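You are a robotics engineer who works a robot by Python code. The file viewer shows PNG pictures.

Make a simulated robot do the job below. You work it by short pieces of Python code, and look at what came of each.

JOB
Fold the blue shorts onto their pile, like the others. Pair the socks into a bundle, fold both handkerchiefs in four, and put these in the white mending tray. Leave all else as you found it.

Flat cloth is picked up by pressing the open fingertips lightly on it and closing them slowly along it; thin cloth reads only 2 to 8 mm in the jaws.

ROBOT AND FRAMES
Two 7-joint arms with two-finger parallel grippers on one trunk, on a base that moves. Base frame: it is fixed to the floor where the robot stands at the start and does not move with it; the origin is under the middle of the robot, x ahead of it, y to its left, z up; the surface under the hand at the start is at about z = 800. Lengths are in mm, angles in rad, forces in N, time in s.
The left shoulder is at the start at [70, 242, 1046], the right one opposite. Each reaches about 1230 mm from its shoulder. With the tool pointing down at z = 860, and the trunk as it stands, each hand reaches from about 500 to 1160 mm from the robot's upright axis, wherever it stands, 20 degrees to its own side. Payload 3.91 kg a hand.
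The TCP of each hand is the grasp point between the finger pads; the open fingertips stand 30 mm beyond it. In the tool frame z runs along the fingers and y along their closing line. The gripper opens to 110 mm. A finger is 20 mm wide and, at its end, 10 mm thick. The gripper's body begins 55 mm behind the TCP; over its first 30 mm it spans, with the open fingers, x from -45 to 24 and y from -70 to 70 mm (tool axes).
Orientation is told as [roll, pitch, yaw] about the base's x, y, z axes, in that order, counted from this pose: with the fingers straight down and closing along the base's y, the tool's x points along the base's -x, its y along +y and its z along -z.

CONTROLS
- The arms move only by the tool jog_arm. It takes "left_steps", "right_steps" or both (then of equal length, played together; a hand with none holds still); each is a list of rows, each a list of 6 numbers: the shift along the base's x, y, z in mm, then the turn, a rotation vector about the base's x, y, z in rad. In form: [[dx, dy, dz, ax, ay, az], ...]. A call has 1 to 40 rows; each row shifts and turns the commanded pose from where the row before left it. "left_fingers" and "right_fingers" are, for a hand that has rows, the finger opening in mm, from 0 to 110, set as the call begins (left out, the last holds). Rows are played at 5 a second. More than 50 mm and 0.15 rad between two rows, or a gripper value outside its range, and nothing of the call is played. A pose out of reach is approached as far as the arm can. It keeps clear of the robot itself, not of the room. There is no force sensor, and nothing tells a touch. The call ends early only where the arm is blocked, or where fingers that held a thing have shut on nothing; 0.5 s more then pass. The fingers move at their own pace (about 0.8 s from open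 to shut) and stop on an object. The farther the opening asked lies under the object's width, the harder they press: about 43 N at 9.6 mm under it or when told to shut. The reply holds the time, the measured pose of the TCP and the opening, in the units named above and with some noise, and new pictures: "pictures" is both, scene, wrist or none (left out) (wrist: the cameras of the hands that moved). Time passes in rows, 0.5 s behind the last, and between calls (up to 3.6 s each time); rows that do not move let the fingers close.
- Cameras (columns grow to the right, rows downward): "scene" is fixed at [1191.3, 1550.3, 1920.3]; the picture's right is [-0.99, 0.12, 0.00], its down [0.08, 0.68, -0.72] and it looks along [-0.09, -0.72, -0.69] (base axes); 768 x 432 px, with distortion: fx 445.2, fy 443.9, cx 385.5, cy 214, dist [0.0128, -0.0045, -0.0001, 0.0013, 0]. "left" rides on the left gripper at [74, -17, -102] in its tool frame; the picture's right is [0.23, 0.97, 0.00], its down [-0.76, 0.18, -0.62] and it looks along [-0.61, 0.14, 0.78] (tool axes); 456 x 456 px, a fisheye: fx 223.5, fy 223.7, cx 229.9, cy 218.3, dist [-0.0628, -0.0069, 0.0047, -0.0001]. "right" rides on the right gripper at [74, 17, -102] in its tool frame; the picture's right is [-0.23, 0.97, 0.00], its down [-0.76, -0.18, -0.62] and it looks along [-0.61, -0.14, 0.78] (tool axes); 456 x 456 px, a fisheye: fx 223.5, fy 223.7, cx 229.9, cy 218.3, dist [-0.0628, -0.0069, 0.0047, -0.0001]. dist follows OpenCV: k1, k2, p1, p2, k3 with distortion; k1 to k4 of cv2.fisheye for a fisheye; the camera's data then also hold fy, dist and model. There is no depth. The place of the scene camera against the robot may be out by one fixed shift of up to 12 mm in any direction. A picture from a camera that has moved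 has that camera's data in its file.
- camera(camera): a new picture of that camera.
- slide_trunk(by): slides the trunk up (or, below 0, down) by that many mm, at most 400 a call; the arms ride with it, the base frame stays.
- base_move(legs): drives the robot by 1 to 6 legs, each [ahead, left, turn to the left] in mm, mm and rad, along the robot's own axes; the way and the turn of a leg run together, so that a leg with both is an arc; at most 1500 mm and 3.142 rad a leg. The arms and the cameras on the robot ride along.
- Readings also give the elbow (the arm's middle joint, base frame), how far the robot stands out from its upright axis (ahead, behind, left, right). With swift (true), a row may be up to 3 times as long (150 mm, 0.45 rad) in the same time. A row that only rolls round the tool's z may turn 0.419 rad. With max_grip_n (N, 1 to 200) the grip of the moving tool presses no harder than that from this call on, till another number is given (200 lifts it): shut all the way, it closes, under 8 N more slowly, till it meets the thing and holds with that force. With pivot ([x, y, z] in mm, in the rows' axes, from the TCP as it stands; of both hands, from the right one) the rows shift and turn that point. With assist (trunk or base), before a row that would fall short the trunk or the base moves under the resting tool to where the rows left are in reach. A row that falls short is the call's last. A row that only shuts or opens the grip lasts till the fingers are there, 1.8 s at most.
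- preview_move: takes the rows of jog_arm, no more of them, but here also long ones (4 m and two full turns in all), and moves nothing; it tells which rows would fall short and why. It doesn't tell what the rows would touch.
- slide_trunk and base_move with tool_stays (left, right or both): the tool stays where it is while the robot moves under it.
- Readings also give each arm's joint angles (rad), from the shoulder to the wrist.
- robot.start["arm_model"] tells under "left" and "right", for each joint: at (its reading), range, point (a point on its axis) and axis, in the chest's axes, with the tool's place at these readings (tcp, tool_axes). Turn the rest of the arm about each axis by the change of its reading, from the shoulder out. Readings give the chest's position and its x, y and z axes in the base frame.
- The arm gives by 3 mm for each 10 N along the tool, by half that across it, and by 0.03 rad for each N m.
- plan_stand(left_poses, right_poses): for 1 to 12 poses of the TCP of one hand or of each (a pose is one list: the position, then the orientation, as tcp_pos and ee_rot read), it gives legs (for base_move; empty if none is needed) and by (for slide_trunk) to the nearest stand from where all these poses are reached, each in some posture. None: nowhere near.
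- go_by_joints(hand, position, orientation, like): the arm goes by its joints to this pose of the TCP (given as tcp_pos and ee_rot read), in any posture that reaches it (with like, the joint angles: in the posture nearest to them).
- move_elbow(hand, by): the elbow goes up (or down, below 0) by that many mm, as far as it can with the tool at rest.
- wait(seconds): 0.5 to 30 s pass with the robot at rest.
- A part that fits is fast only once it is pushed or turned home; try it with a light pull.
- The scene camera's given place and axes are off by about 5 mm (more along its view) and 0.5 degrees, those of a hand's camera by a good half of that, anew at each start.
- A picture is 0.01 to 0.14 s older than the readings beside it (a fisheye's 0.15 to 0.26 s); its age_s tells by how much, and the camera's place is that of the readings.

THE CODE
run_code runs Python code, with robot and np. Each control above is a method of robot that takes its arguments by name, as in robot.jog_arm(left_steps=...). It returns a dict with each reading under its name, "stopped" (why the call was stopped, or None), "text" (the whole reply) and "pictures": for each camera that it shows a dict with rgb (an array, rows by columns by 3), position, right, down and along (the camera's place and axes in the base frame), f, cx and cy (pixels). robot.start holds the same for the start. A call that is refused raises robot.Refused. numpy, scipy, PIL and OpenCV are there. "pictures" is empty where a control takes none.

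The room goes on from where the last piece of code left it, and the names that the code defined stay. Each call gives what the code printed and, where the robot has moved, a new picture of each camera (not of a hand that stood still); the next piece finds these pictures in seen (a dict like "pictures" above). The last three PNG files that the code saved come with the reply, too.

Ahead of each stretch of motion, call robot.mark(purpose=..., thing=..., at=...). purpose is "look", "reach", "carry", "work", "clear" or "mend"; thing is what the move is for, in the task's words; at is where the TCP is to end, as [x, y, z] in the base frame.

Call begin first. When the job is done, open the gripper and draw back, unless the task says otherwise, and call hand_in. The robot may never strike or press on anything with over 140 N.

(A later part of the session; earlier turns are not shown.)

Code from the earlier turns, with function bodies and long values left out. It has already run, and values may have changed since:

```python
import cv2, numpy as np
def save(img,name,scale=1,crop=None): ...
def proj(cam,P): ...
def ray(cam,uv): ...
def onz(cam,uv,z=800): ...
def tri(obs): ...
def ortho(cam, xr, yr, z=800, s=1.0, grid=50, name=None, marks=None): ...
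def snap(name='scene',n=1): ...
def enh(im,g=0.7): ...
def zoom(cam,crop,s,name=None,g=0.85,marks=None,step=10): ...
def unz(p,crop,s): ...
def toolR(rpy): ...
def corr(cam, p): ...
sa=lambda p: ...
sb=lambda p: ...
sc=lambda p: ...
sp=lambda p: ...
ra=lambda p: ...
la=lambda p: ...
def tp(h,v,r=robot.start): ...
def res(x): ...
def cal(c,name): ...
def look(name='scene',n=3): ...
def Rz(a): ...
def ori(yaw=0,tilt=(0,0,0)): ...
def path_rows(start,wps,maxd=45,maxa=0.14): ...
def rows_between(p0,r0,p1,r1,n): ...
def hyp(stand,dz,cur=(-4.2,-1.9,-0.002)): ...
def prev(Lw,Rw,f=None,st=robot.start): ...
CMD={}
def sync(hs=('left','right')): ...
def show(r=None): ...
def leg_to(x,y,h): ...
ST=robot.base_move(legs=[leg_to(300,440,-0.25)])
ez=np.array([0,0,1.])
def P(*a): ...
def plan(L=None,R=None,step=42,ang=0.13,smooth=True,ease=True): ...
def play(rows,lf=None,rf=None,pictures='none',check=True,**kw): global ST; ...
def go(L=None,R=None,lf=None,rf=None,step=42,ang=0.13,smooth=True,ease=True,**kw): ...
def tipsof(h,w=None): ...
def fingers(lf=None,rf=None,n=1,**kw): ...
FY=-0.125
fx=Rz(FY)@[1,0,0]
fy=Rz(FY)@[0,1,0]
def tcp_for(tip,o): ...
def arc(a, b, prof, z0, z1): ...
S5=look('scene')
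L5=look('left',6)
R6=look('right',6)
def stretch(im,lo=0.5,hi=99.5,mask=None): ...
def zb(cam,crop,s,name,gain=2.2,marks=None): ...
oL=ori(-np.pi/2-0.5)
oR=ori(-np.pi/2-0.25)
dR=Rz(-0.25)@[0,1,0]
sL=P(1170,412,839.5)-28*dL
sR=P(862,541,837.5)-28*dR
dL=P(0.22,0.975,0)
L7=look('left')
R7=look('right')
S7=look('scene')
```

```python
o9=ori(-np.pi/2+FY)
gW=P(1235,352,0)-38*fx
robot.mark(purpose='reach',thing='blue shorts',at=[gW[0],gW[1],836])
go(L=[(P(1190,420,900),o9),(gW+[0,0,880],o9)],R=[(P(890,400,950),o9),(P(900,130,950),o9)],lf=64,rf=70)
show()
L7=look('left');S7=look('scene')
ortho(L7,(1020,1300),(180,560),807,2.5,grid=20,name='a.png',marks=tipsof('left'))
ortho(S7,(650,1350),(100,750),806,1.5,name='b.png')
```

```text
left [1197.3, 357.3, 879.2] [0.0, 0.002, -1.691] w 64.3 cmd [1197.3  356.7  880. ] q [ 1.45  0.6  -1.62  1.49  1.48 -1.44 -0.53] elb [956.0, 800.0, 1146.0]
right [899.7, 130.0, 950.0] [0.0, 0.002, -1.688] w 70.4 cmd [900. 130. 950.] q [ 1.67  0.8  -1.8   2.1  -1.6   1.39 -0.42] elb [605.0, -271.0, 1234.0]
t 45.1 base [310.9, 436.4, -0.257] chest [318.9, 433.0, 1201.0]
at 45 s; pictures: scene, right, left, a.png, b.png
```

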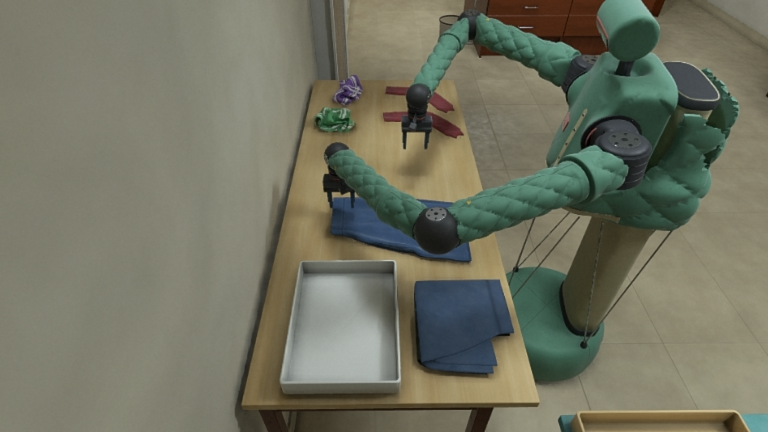

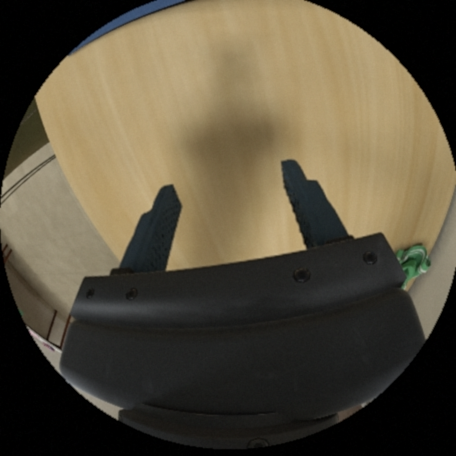

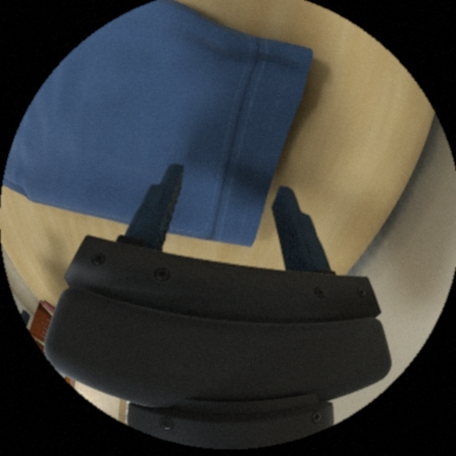

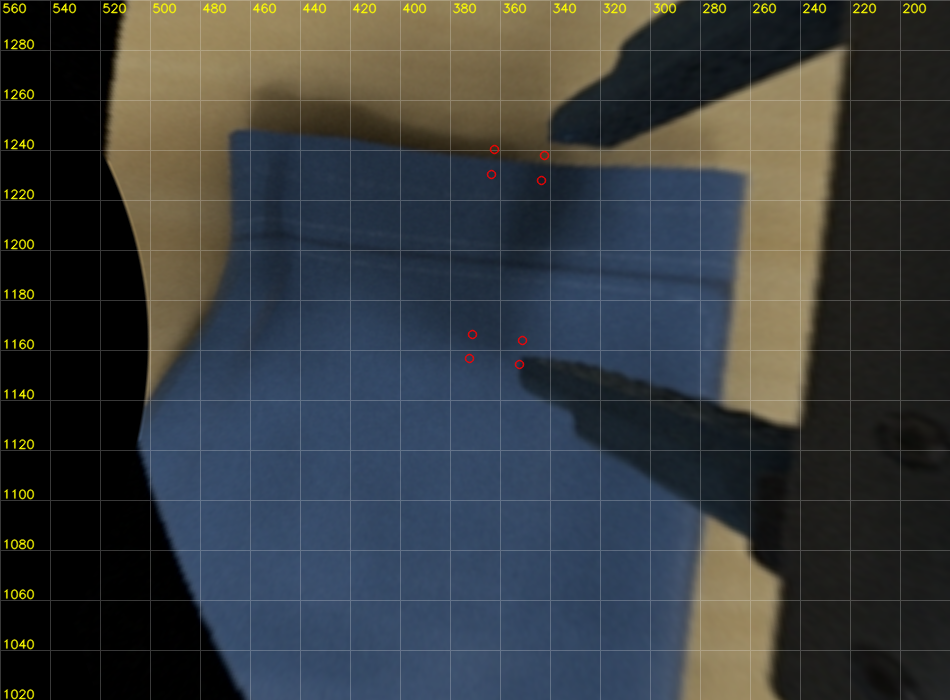

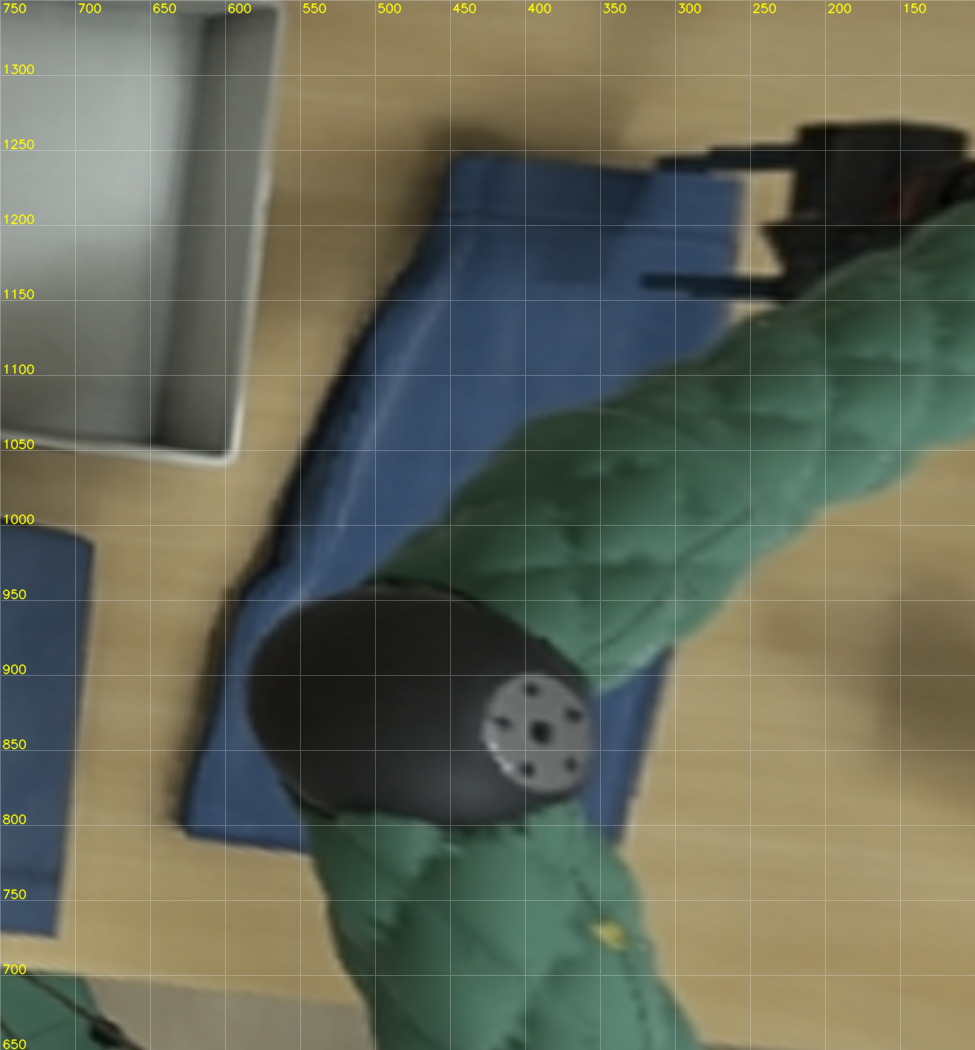

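```python
gW=P(1194,372,834)
go(L=[(gW+[0,0,14],o9),(gW,o9)],step=14)
print(ST['left_tcp_pos'])
for w in (53,42,31,21,0):
    fingers(w,None); print(ST['time_s'],ST['left_gripper_width'],ST['left_tcp_pos'])
L8=look('left');S8=look('scene')
zb(L8,(60,20,340,280),4,'a.png')
ortho(S8,(650,1350),(100,750),806,1.5,name='b.png')
```

```text
[1194.4, 372.1, 836.2]
47.2 51.7 [1194.9, 372.2, 836.0]
47.8 42.2 [1194.5, 372.4, 836.1]
48.6 29.9 [1194.9, 372.1, 836.4]
49.2 20.4 [1194.7, 372.0, 836.6]
50.6 4.4 [1194.8, 372.3, 836.5]
at 51 s; pictures: scene, left, a.png, b.png
```

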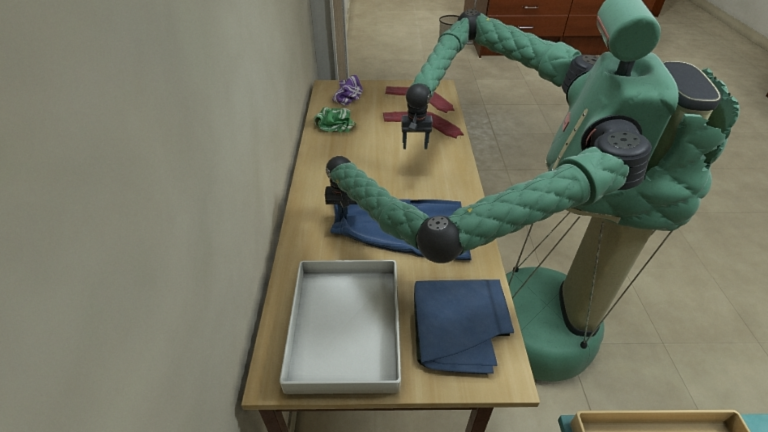

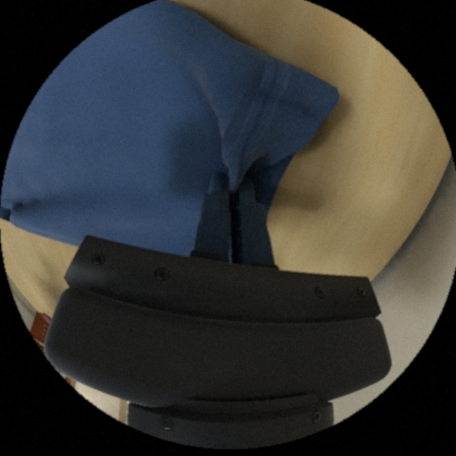

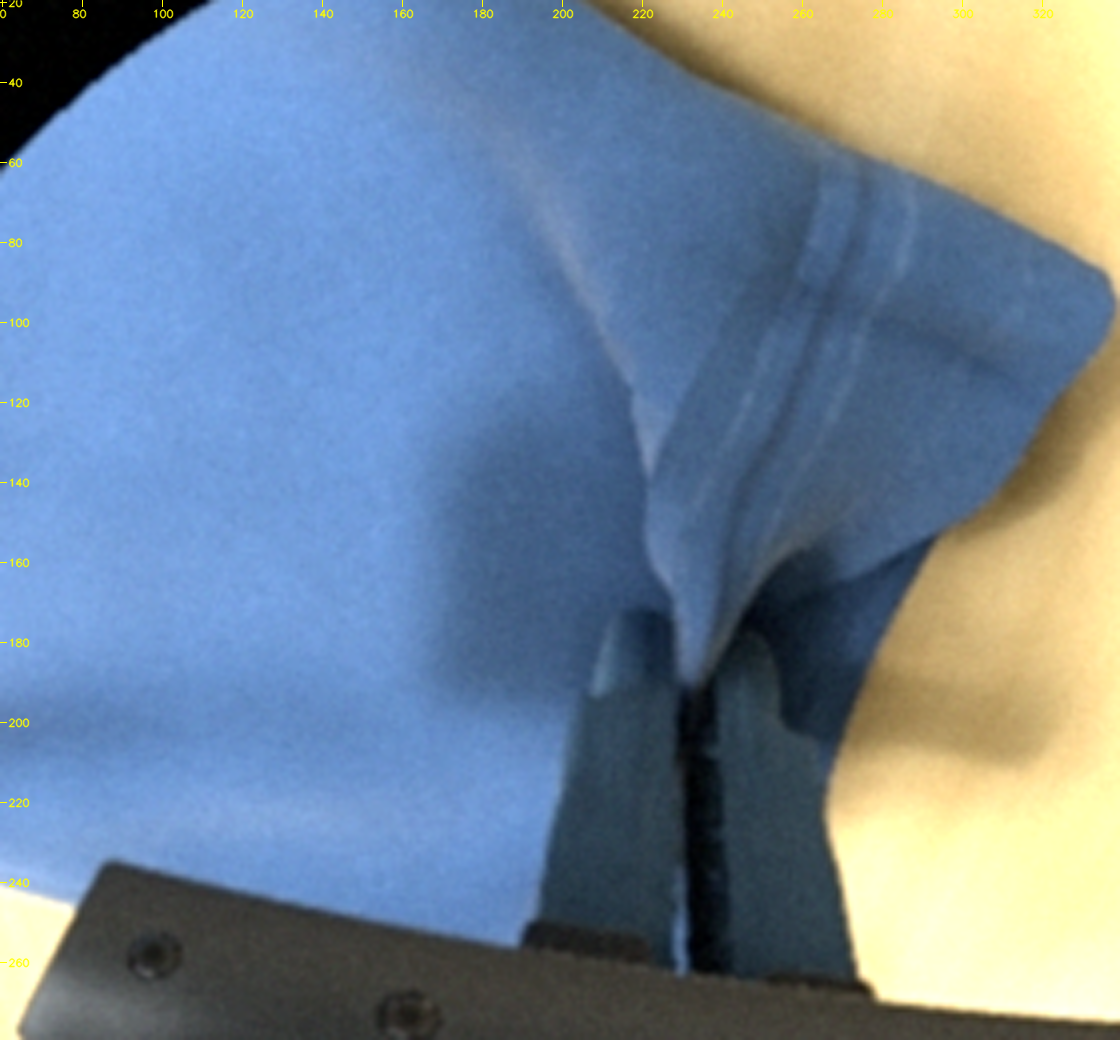

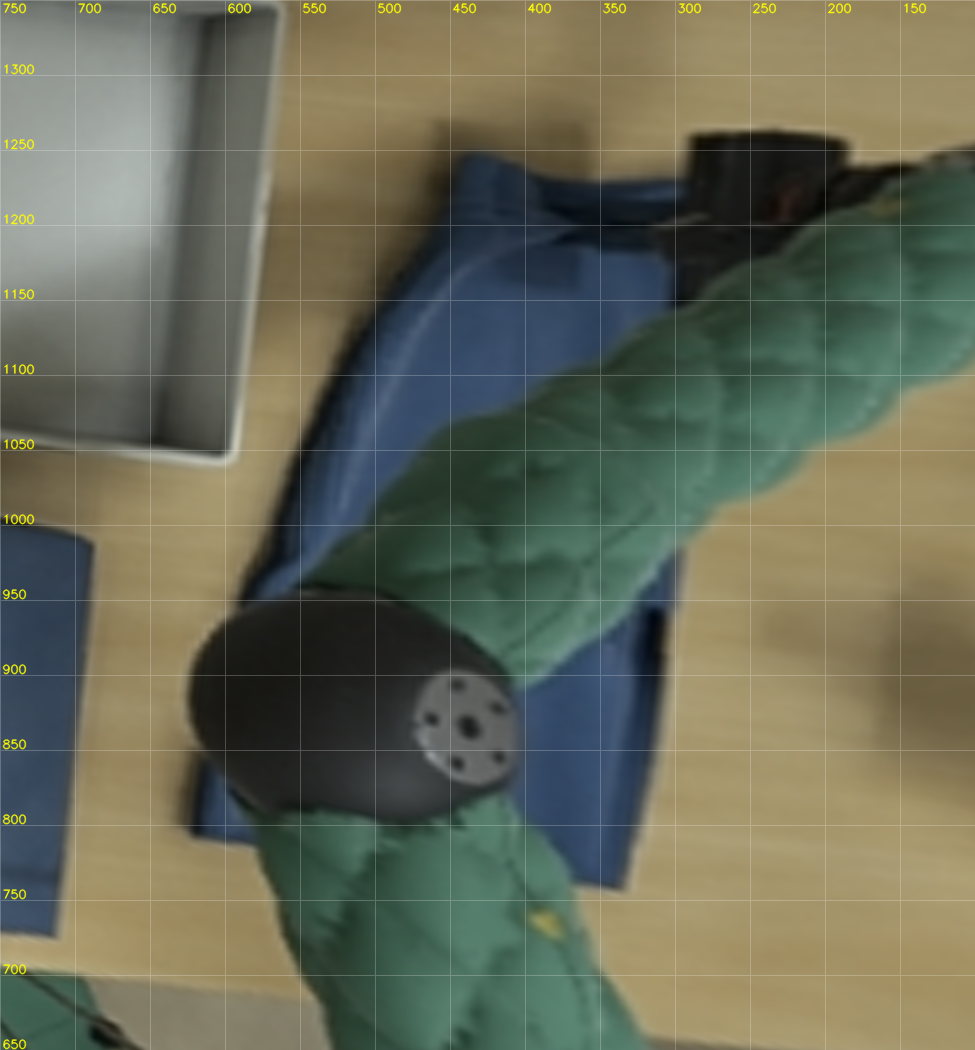

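```python
robot.mark(purpose='mend',thing='blue shorts',at=[1205,372,832])
for w in (20,35,50,64):
    fingers(w,None)
print(ST['time_s'],ST['left_gripper_width'],ST['left_tcp_pos'])
L8=look('left');S8=look('scene')
ortho(L8,(1020,1300),(180,560),807,2.5,grid=20,name='a.png',marks=tipsof('left'))
ortho(S8,(650,1350),(100,750),806,1.5,name='b.png')
```

```text
57.8 63.9 [1194.6, 372.2, 835.2]
at 58 s; pictures: scene, left, a.png, b.png
```

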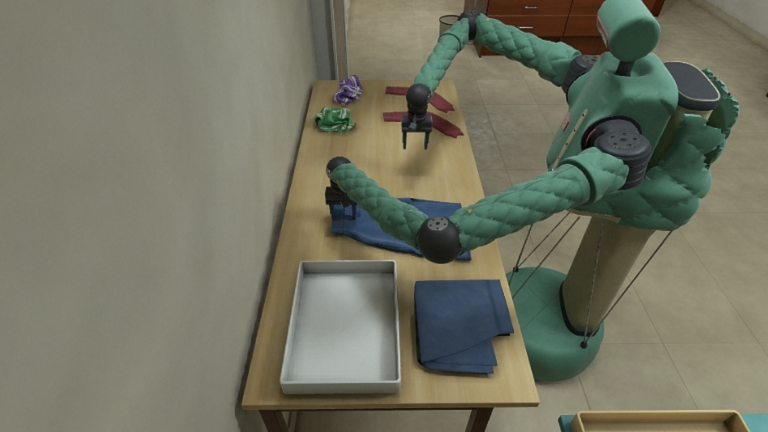

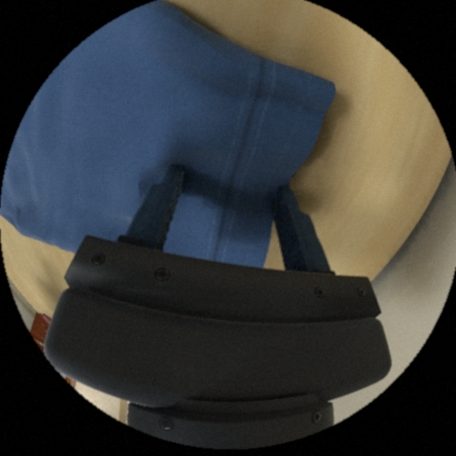

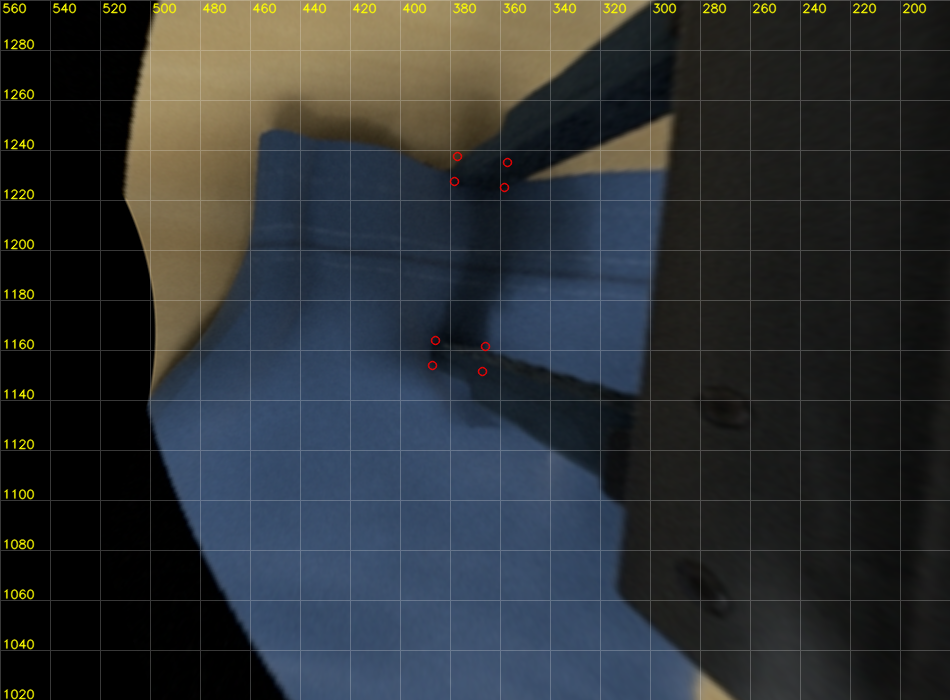

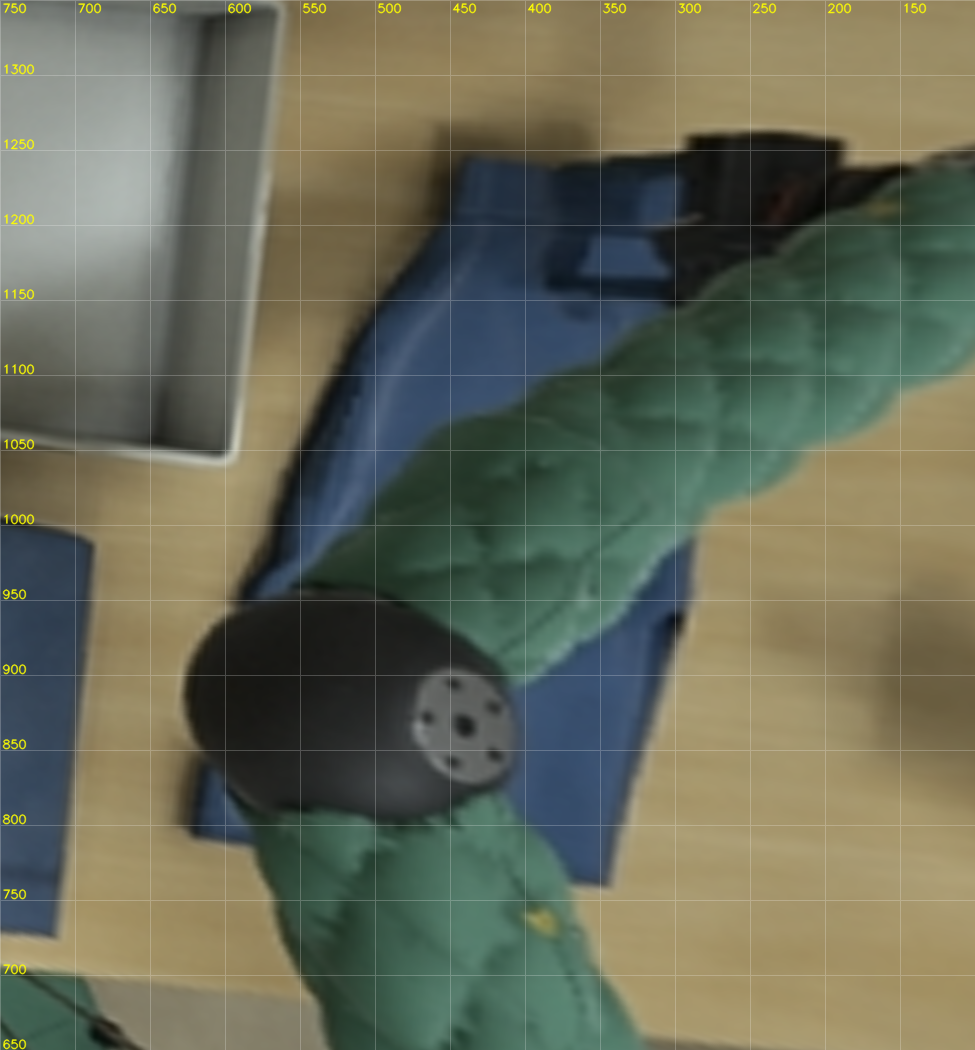

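```python
def plowpose(N,w,a,d,yaw):
    # N: inner tip edge of the pinning finger, d: horizontal unit vector to the sweeping finger, a: lean (sweeping side lower)
    ax=np.cross(ez,d);o=ori(yaw,a*ax)
    c=np.array(N,float)+(np.cos(a)*d-np.sin(a)*ez)*w/2
    return (tcp_for(c,o),o)
N=P(1194,372,803.3)-32*fx
yw=-np.pi/2+FY
go(L=[plowpose(N+[0,0,2],86,0.0,fx,yw)],lf=86,step=6,ease=False)
go(L=[plowpose(N,86,5.2/96+0.012,fx,yw)],step=6,ease=False);print(ST['left_tcp_pos'],CMD['left'][0],ST['left_ee_rot'])
for w in (75,64,53):
    go(L=[plowpose(N,w,5.2/(w+10)+0.012,fx,yw)],lf=w,ease=False,check=False);print(ST['left_gripper_width'],ST['left_tcp_pos'],CMD['left'][0])
L8=look('left')
zb(L8,(60,20,340,280),4,'a.png')
```

```text
[1207.1, 370.7, 833.8] [1206.789  370.393  830.391] [-0.061, -0.002, -1.69]
75.1 [1204.3, 371.2, 833.5] [1201.534  371.053  830.478]
64.6 [1198.5, 371.7, 833.4] [1196.339  371.706  830.569]
53.4 [1193.7, 372.7, 833.6] [1191.235  372.347  830.664]
at 62 s; pictures: scene, left, a.png
```

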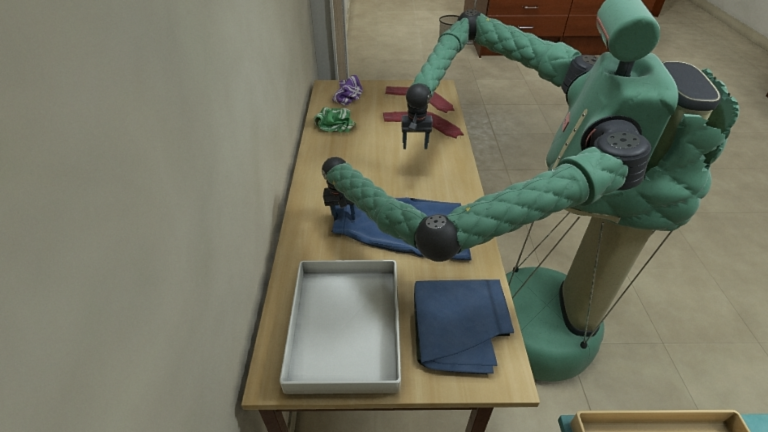

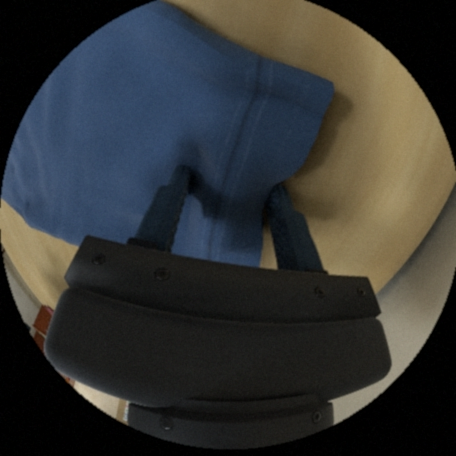

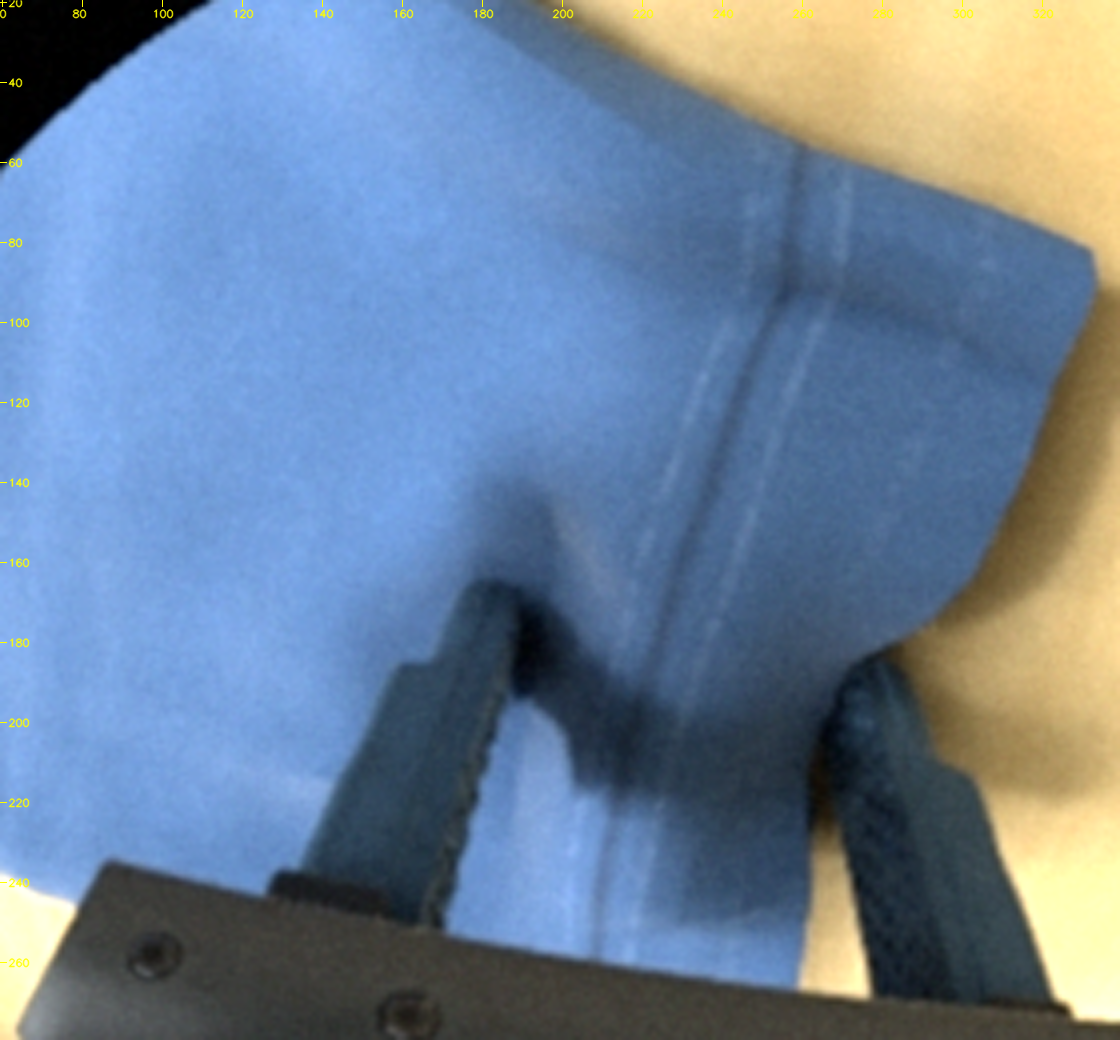

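```python
for w,a in ((42,0.11),(31,0.13),(21,0.14)):
    go(L=[plowpose(N,w,a,fx,yw)],lf=w,ease=False,check=False);print(ST['left_gripper_width'],ST['left_tcp_pos'],CMD['left'][0])
fingers(0,None);print(ST['left_gripper_width'],ST['left_tcp_pos'])
L8=look('left');S8=look('scene')
zb(L8,(60,20,340,280),4,'a.png')
ortho(S8,(650,1350),(100,750),806,1.5,name='b.png')
```

```text
STOPPED stopped in row 1 (left hand): the held thing left the tool; the commanded pose is now the measured one
Traceback (most recent call last):
  File "code25", line 3, in <module>
    go(L=[plowpose(N,w,a,fx,yw)],lf=w,ease=False,check=False);print(ST['left_gripper_width'],ST['left_tcp_pos'],CMD['left'][0])
    ~~^^^^^^^^^^^^^^^^^^^^^^^^^^^^^^^^^^^^^^^^^^^^^^^^^^^^^^^
  File "code9", line 50, in go
    return play(plan(L,R,step,ang,smooth,ease),lf,rf,**kw)
  File "code9", line 43, in play
    print('STOPPED',ST['stopped']);sync(list(rows));raise RuntimeError(ST['text'])
                                                    ^^^^^^^^^^^^^^^^^^^^^^^^^^^^^^
RuntimeError: time_s: 62.9
left_tcp_pos: [1189.0, 373.8, 833.7]
left_ee_rot: [-0.099, 0.002, -1.69]
left_gripper_width: 41.1
left_joint angles: [1.398, 0.604, -1.621, 1.454, 1.52, -1.454, -0.576]
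left_elbow: [951.0, 802.0, 1119.0]
right_tcp_pos: [899.6, 130.1, 950.2]
right_ee_rot: [0.0, 0.003, -1.689]
right_gripper_width: 70.4
right_joint angles: [1.674, 0.803, -1.803, 2.105, -1.599, 1.395, -0.417]
right_elbow: [605.0, -271.0, 1234.0]
left joints allow a turn about the tool's z of: [2.269, -3.491]
trunk travel left (down, up): [-646.0, 294.0]
robot x, y, heading: [310.9, 436.4, -0.257]
stands out: [950.0, 270.0, 600.0, 690.0]
chest position: [318.8, 433.1, 1200.1]
chest axes: [[0.9662, -0.2576, -0.0106], [0.2576, 0.9663, 0.0004], [0.0101, -0.0031, 0.9999]]
stopped in row 1 (left hand): the held thing left the tool; the commanded pose is now the measured one
at 63 s; pictures: scene, left
```

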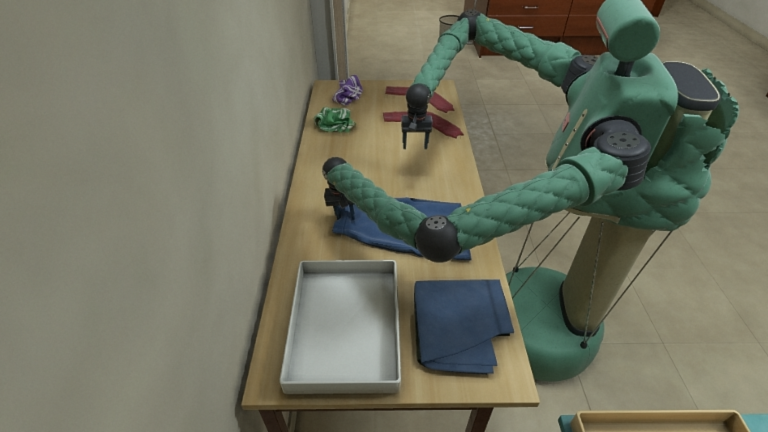

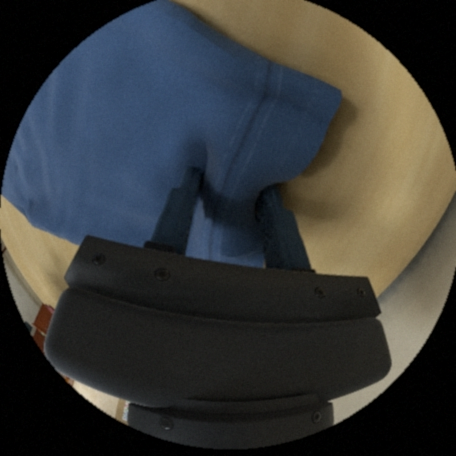

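```python
def soft(fn,*a,**k):
    try: return fn(*a,**k)
    except RuntimeError as e:
        if 'left the tool' not in str(e): raise
for w,a in ((31,0.13),(21,0.14)):
    soft(go,L=[plowpose(N,w,a,fx,yw)],lf=w,ease=False,check=False);print(ST['left_gripper_width'],ST['left_tcp_pos'],CMD['left'][0])
soft(fingers,0,None);print(ST['left_gripper_width'],ST['left_tcp_pos'])
L8=look('left');S8=look('scene')
zb(L8,(60,20,340,280),4,'a.png')
ortho(S8,(650,1350),(100,750),806,1.5,name='b.png')
```

```text
31.6 [1183.0, 373.4, 833.4] [1181.358  373.589  831.038]
19.0 [1176.2, 373.2, 833.0] [1176.719  374.171  831.541]
9.5 [1176.3, 373.5, 833.4]
at 66 s; pictures: scene, left, a.png, b.png
```

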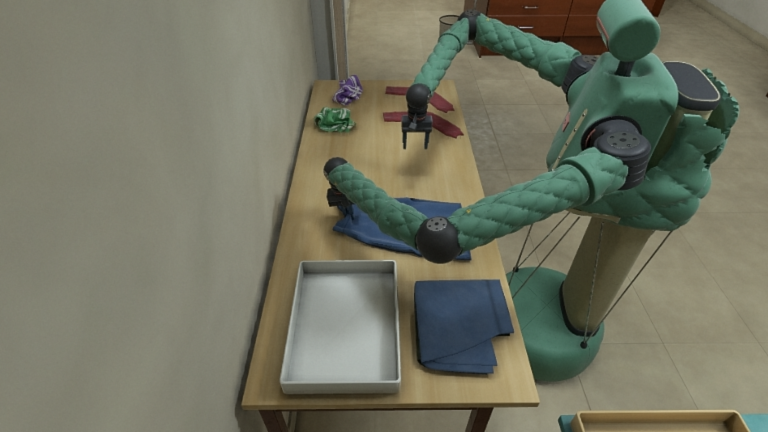

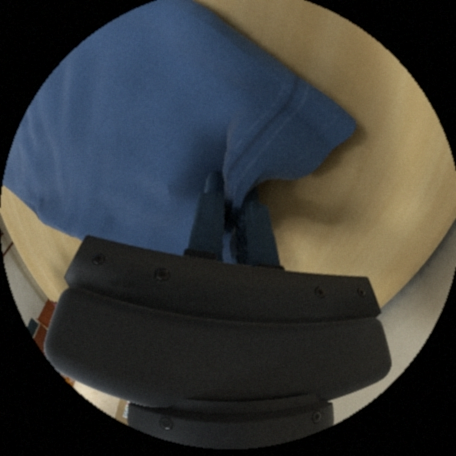

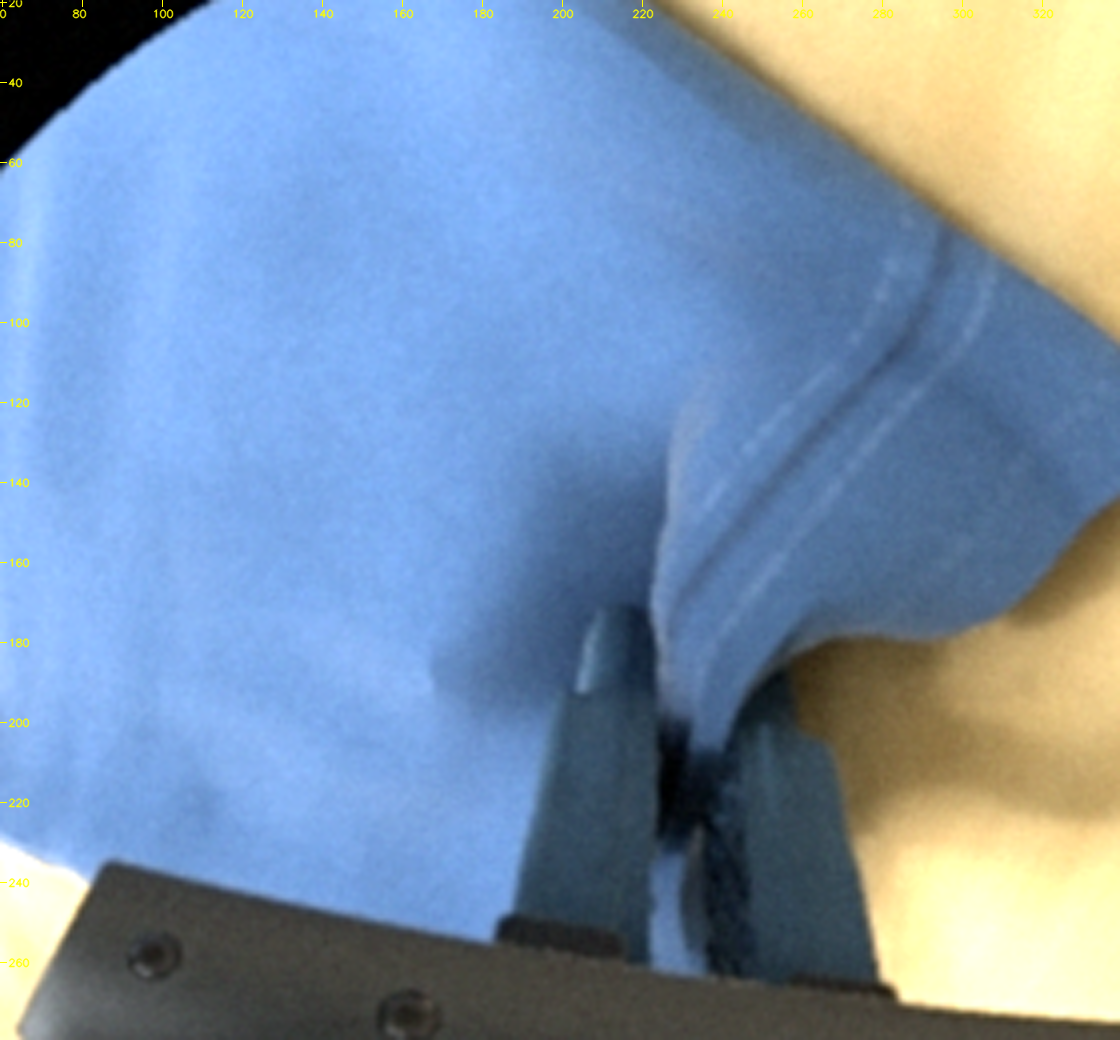

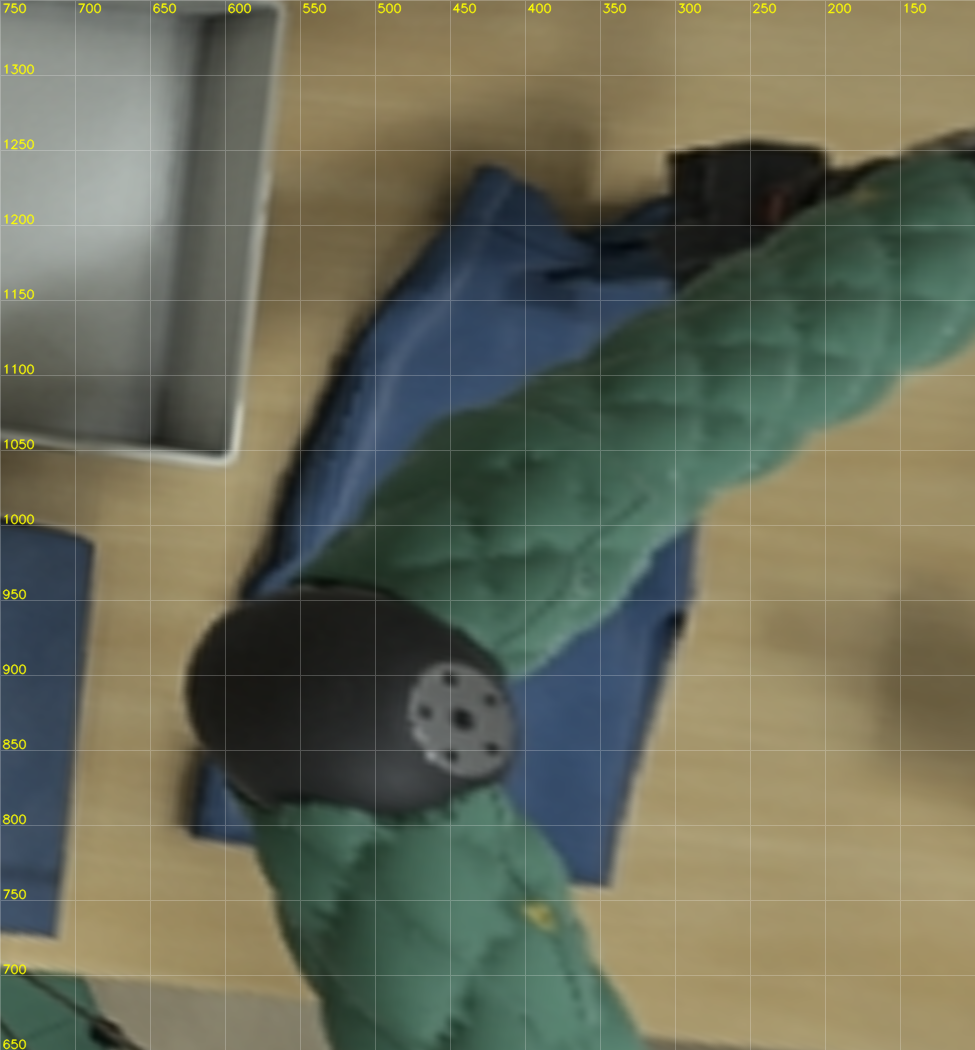

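```python
prof2=[(-0.93,0.22),(-0.72,0.55),(-0.4,0.78),(0,0.85),(0.45,0.68),(0.78,0.38),(0.95,0.13)]
tW=arc((1172,374),(783,423),prof2,804,822)
oW=[ori(yw,(0.14-0.44*(s+1)/1.95)*fy) for s,h in prof2]
WL=[(tcp_for(t,o),o) for t,o in zip(tW,oW)]
print(prev(WL+[(P(690,435,842),o9)],None,st=ST))
robot.mark(purpose='work',thing='blue shorts',at=WL[-1][0].tolist())
go(L=WL[:3],step=28)
show()
S9=look('scene');L9=look('left');zb(S9,(310,150,490,280),6,'a.png',1.6)
```

```text
left hand would fall short: row 8 (row 8: joint 4 at its end (1 is at the shoulder); short by 102.0 mm and 0.297 rad; the last pose is in reach with the trunk moved by 50.0 mm; with assist the robot looks for a place from which the rows are in reach)
left [1055.3, 387.7, 992.6] [-0.011, 0.002, -1.693] w 9.2 cmd [1055.4  388.7  992.3] q [ 1.54  0.76 -1.56  1.91  1.55 -1.57 -0.28] elb [930.0, 877.0, 1189.0]
right [899.7, 130.5, 950.2] [0.0, 0.002, -1.688] w 70.4 cmd [900. 130. 950.] q [ 1.67  0.8  -1.8   2.1  -1.6   1.4  -0.42] elb [605.0, -270.0, 1233.0]
t 68.6 base [311.0, 436.4, -0.257] chest [318.2, 433.7, 1199.5]
at 69 s; pictures: scene, left, a.png
```

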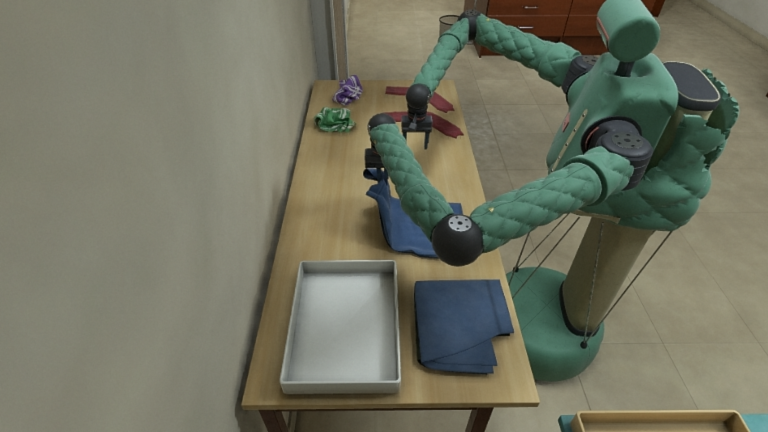

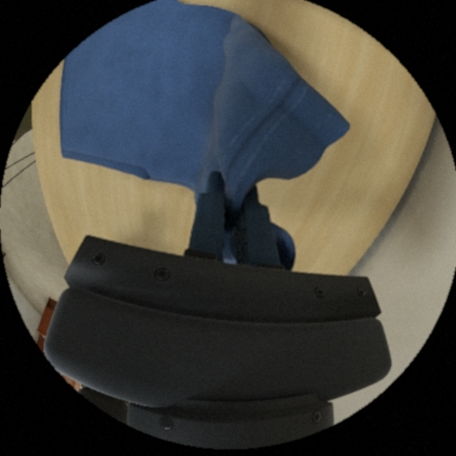

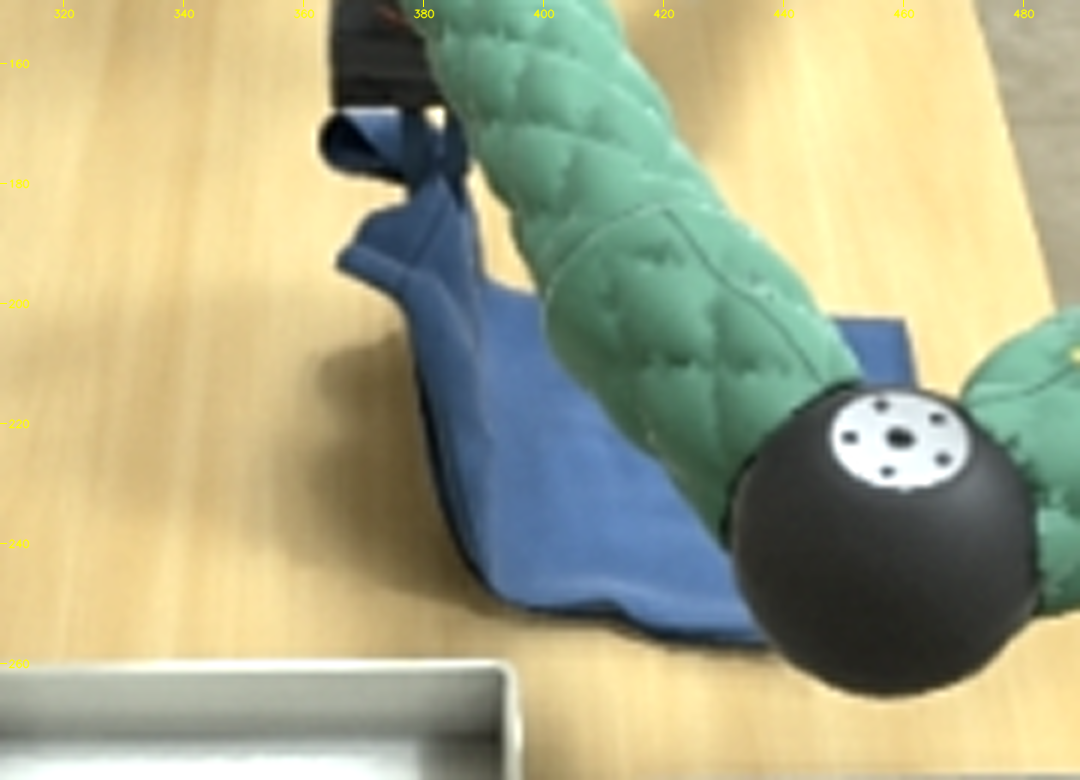

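```python
oE=ori(yw,-0.3*fy)
go(L=WL[3:]+[(tcp_for((783,423,824),oE),oE)],step=26)
show()
S9=look('scene');L9=look('left');zb(S9,(370,160,510,280),7,'a.png',1.6)
ortho(L9,(660,1050),(250,700),812,2.2,grid=20,name='b.png',marks=tipsof('left'))
```

```text
left [774.6, 422.6, 851.9] [0.295, 0.0, -1.696] w 8.8 cmd [774.2 424.1 852.7] q [ 1.34  0.76 -1.81  2.52  0.86 -1.59  0.38] elb [916.0, 885.0, 1097.0]
right [899.6, 130.4, 950.1] [0.0, 0.002, -1.688] w 70.4 cmd [900. 130. 950.] q [ 1.67  0.8  -1.8   2.1  -1.6   1.4  -0.42] elb [605.0, -270.0, 1232.0]
t 72.3 base [311.0, 436.4, -0.257] chest [316.8, 433.8, 1200.0]
at 73 s; pictures: scene, left, a.png, b.png
```

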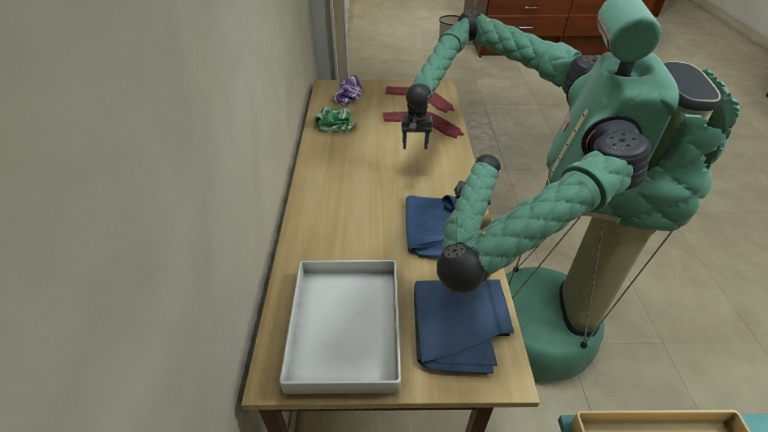

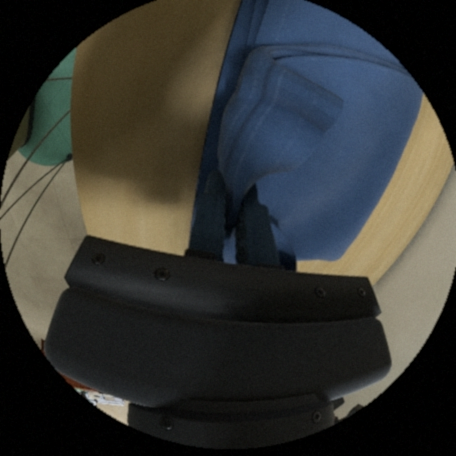

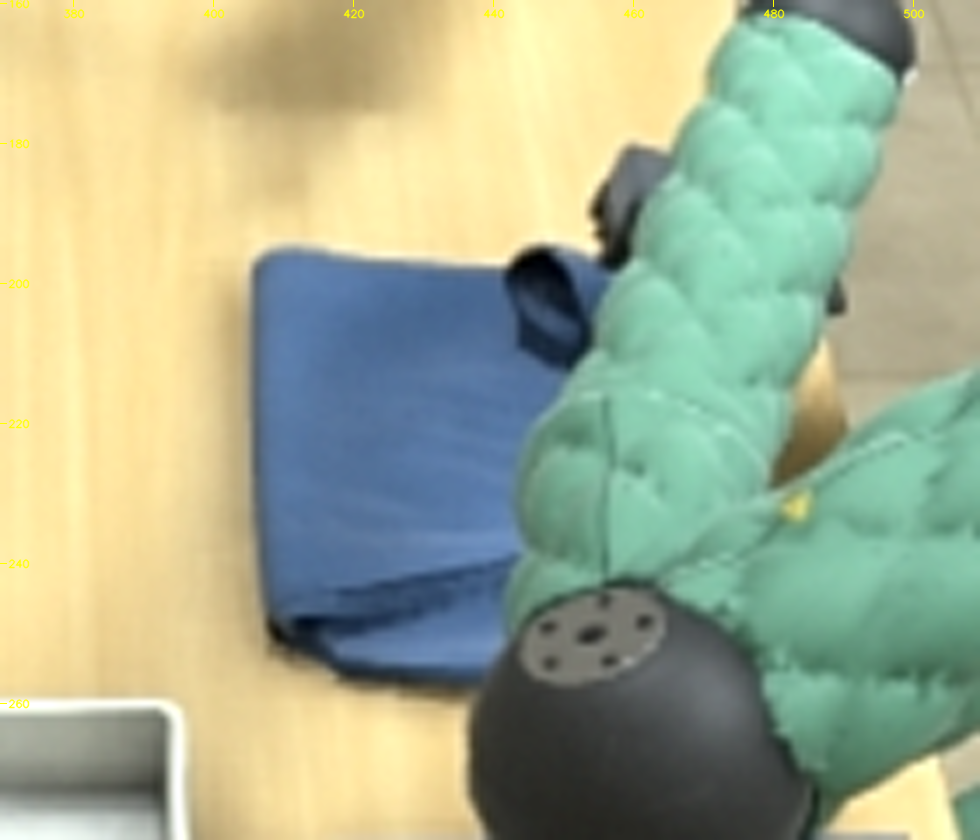

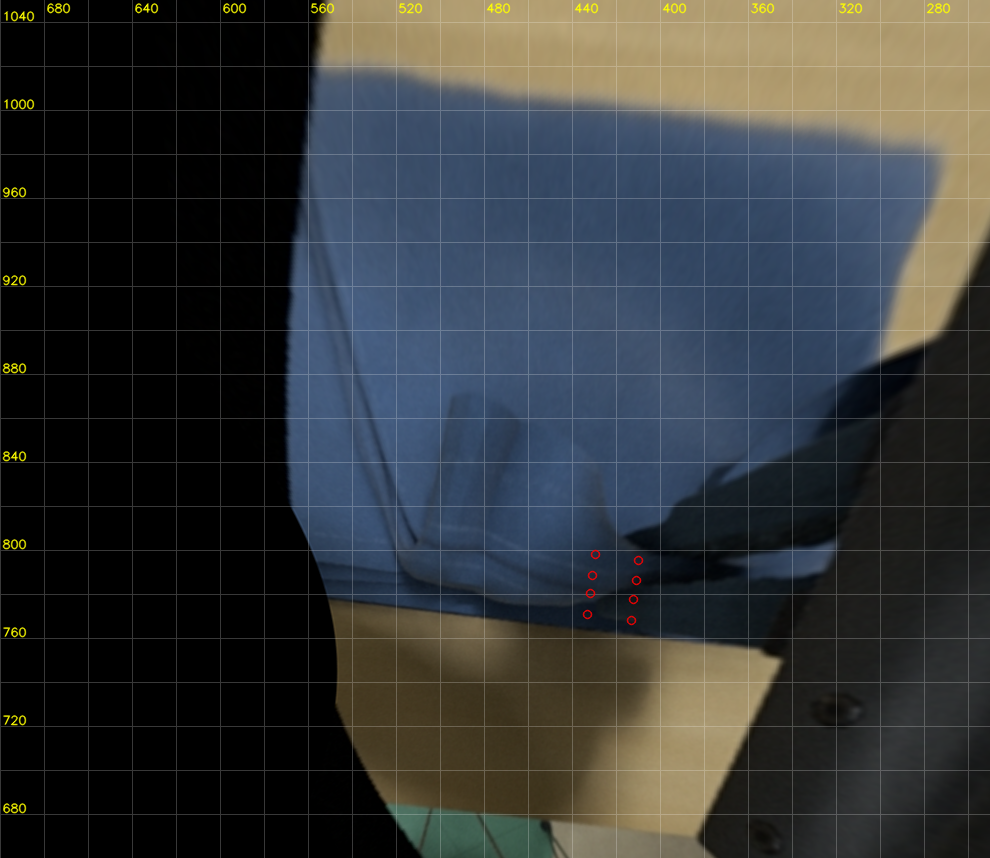

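```python
robot.mark(purpose='clear',thing='blue shorts',at=[790,423,930])
fingers(45,None,n=2)
gL=P(1008,515,0)-28*fx;gR=P(985,330,0)-28*fx
go(L=[(CMD['left'][0]+[-4,0,30],ori(yw,-0.2*fy)),(P(800,430,930),o9)],step=30)
robot.mark(purpose='reach',thing='blue shorts',at=[gL[0],gL[1],838])
go(L=[(P(900,480,935),o9),(gL+[0,0,895],o9)],R=[(P(925,240,935),o9),(gR+[0,0,895],o9)],lf=92,rf=92)
show()
S9=look('scene');L9=look('left');R9=look('right');zb(S9,(370,160,510,280),7,'a.png',1.6)
ortho(L9,(680,1080),(250,700),815,2.2,grid=20,name='b.png',marks=tipsof('left'))
ortho(R9,(680,1080),(150,600),815,2.2,grid=20,name='c.png',marks=tipsof('right'))
```

```text
Traceback (most recent call last):
  File "code29", line 5, in <module>
    go(L=[(CMD['left'][0]+[-4,0,30],ori(yw,-0.2*fy)),(P(800,430,930),o9)],step=30)
    ~~^^^^^^^^^^^^^^^^^^^^^^^^^^^^^^^^^^^^^^^^^^^^^^^^^^^^^^^^^^^^^^^^^^^^^^^^^^^^
  File "code9", line 50, in go
    return play(plan(L,R,step,ang,smooth,ease),lf,rf,**kw)
  File "code9", line 35, in play
    if 'every row' not in t: raise RuntimeError(t)
                             ^^^^^^^^^^^^^^^^^^^^^
RuntimeError: left hand would fall short: row 1 (row 1: joint 4 at its end (1 is at the shoulder); short by 21.0 mm and 0.052 rad; another posture of the arm reaches the last pose; with assist the robot looks for a place from which the rows are in reach)
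at 74 s; pictures: scene, left
```

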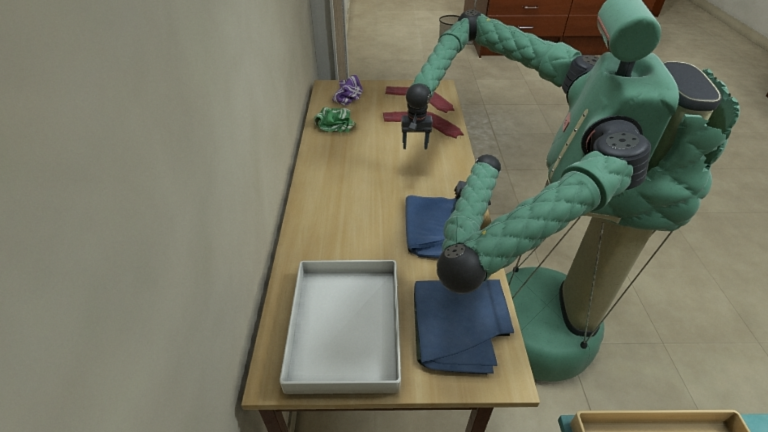

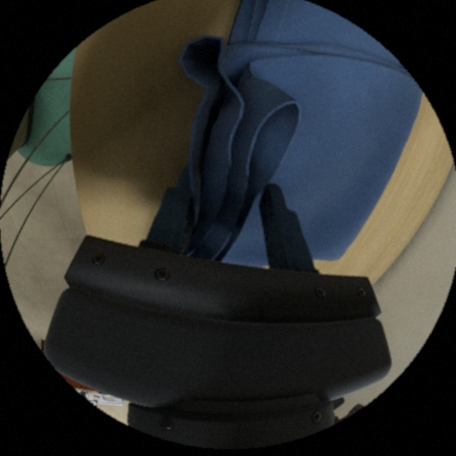

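```python
w1=[(CMD['left'][0]+[-10,0,12],ori(yw,-0.1*fy)),(P(762,426,900),ori(yw,0.08*fy)),(P(790,435,940),ori(yw,0.05*fy))]
print(prev(w1,None,st=ST))
go(L=w1,step=25)
robot.mark(purpose='reach',thing='blue shorts',at=[gL[0],gL[1],838])
go(L=[(P(900,480,935),o9),(gL+[0,0,895],o9)],R=[(P(925,240,935),o9),(gR+[0,0,895],o9)],lf=92,rf=92)
show()
S9=look('scene');L9=look('left');R9=look('right');zb(S9,(370,160,510,280),7,'a.png',1.6)
ortho(L9,(680,1080),(250,700),815,2.2,grid=20,name='b.png',marks=tipsof('left'))
ortho(R9,(680,1080),(150,600),815,2.2,grid=20,name='c.png',marks=tipsof('right'))
```

```text
every row is in reach
left [979.8, 518.8, 894.4] [0.0, -0.002, -1.698] w 92.1 cmd [980.2 518.5 895. ] q [ 1.44  1.02 -1.65  2.15  1.4  -1.45 -0.29] elb [850.0, 1001.0, 1157.0]
right [957.0, 333.1, 894.7] [-0.002, 0.002, -1.688] w 92.5 cmd [957.2 333.5 895. ] q [ 1.58  0.4  -1.8   1.92 -1.64  1.36 -0.19] elb [761.0, -119.0, 1199.0]
t 79.3 base [311.0, 436.4, -0.257] chest [318.5, 436.5, 1199.3]
at 79 s; pictures: scene, right, left, a.png, b.png, c.png
```

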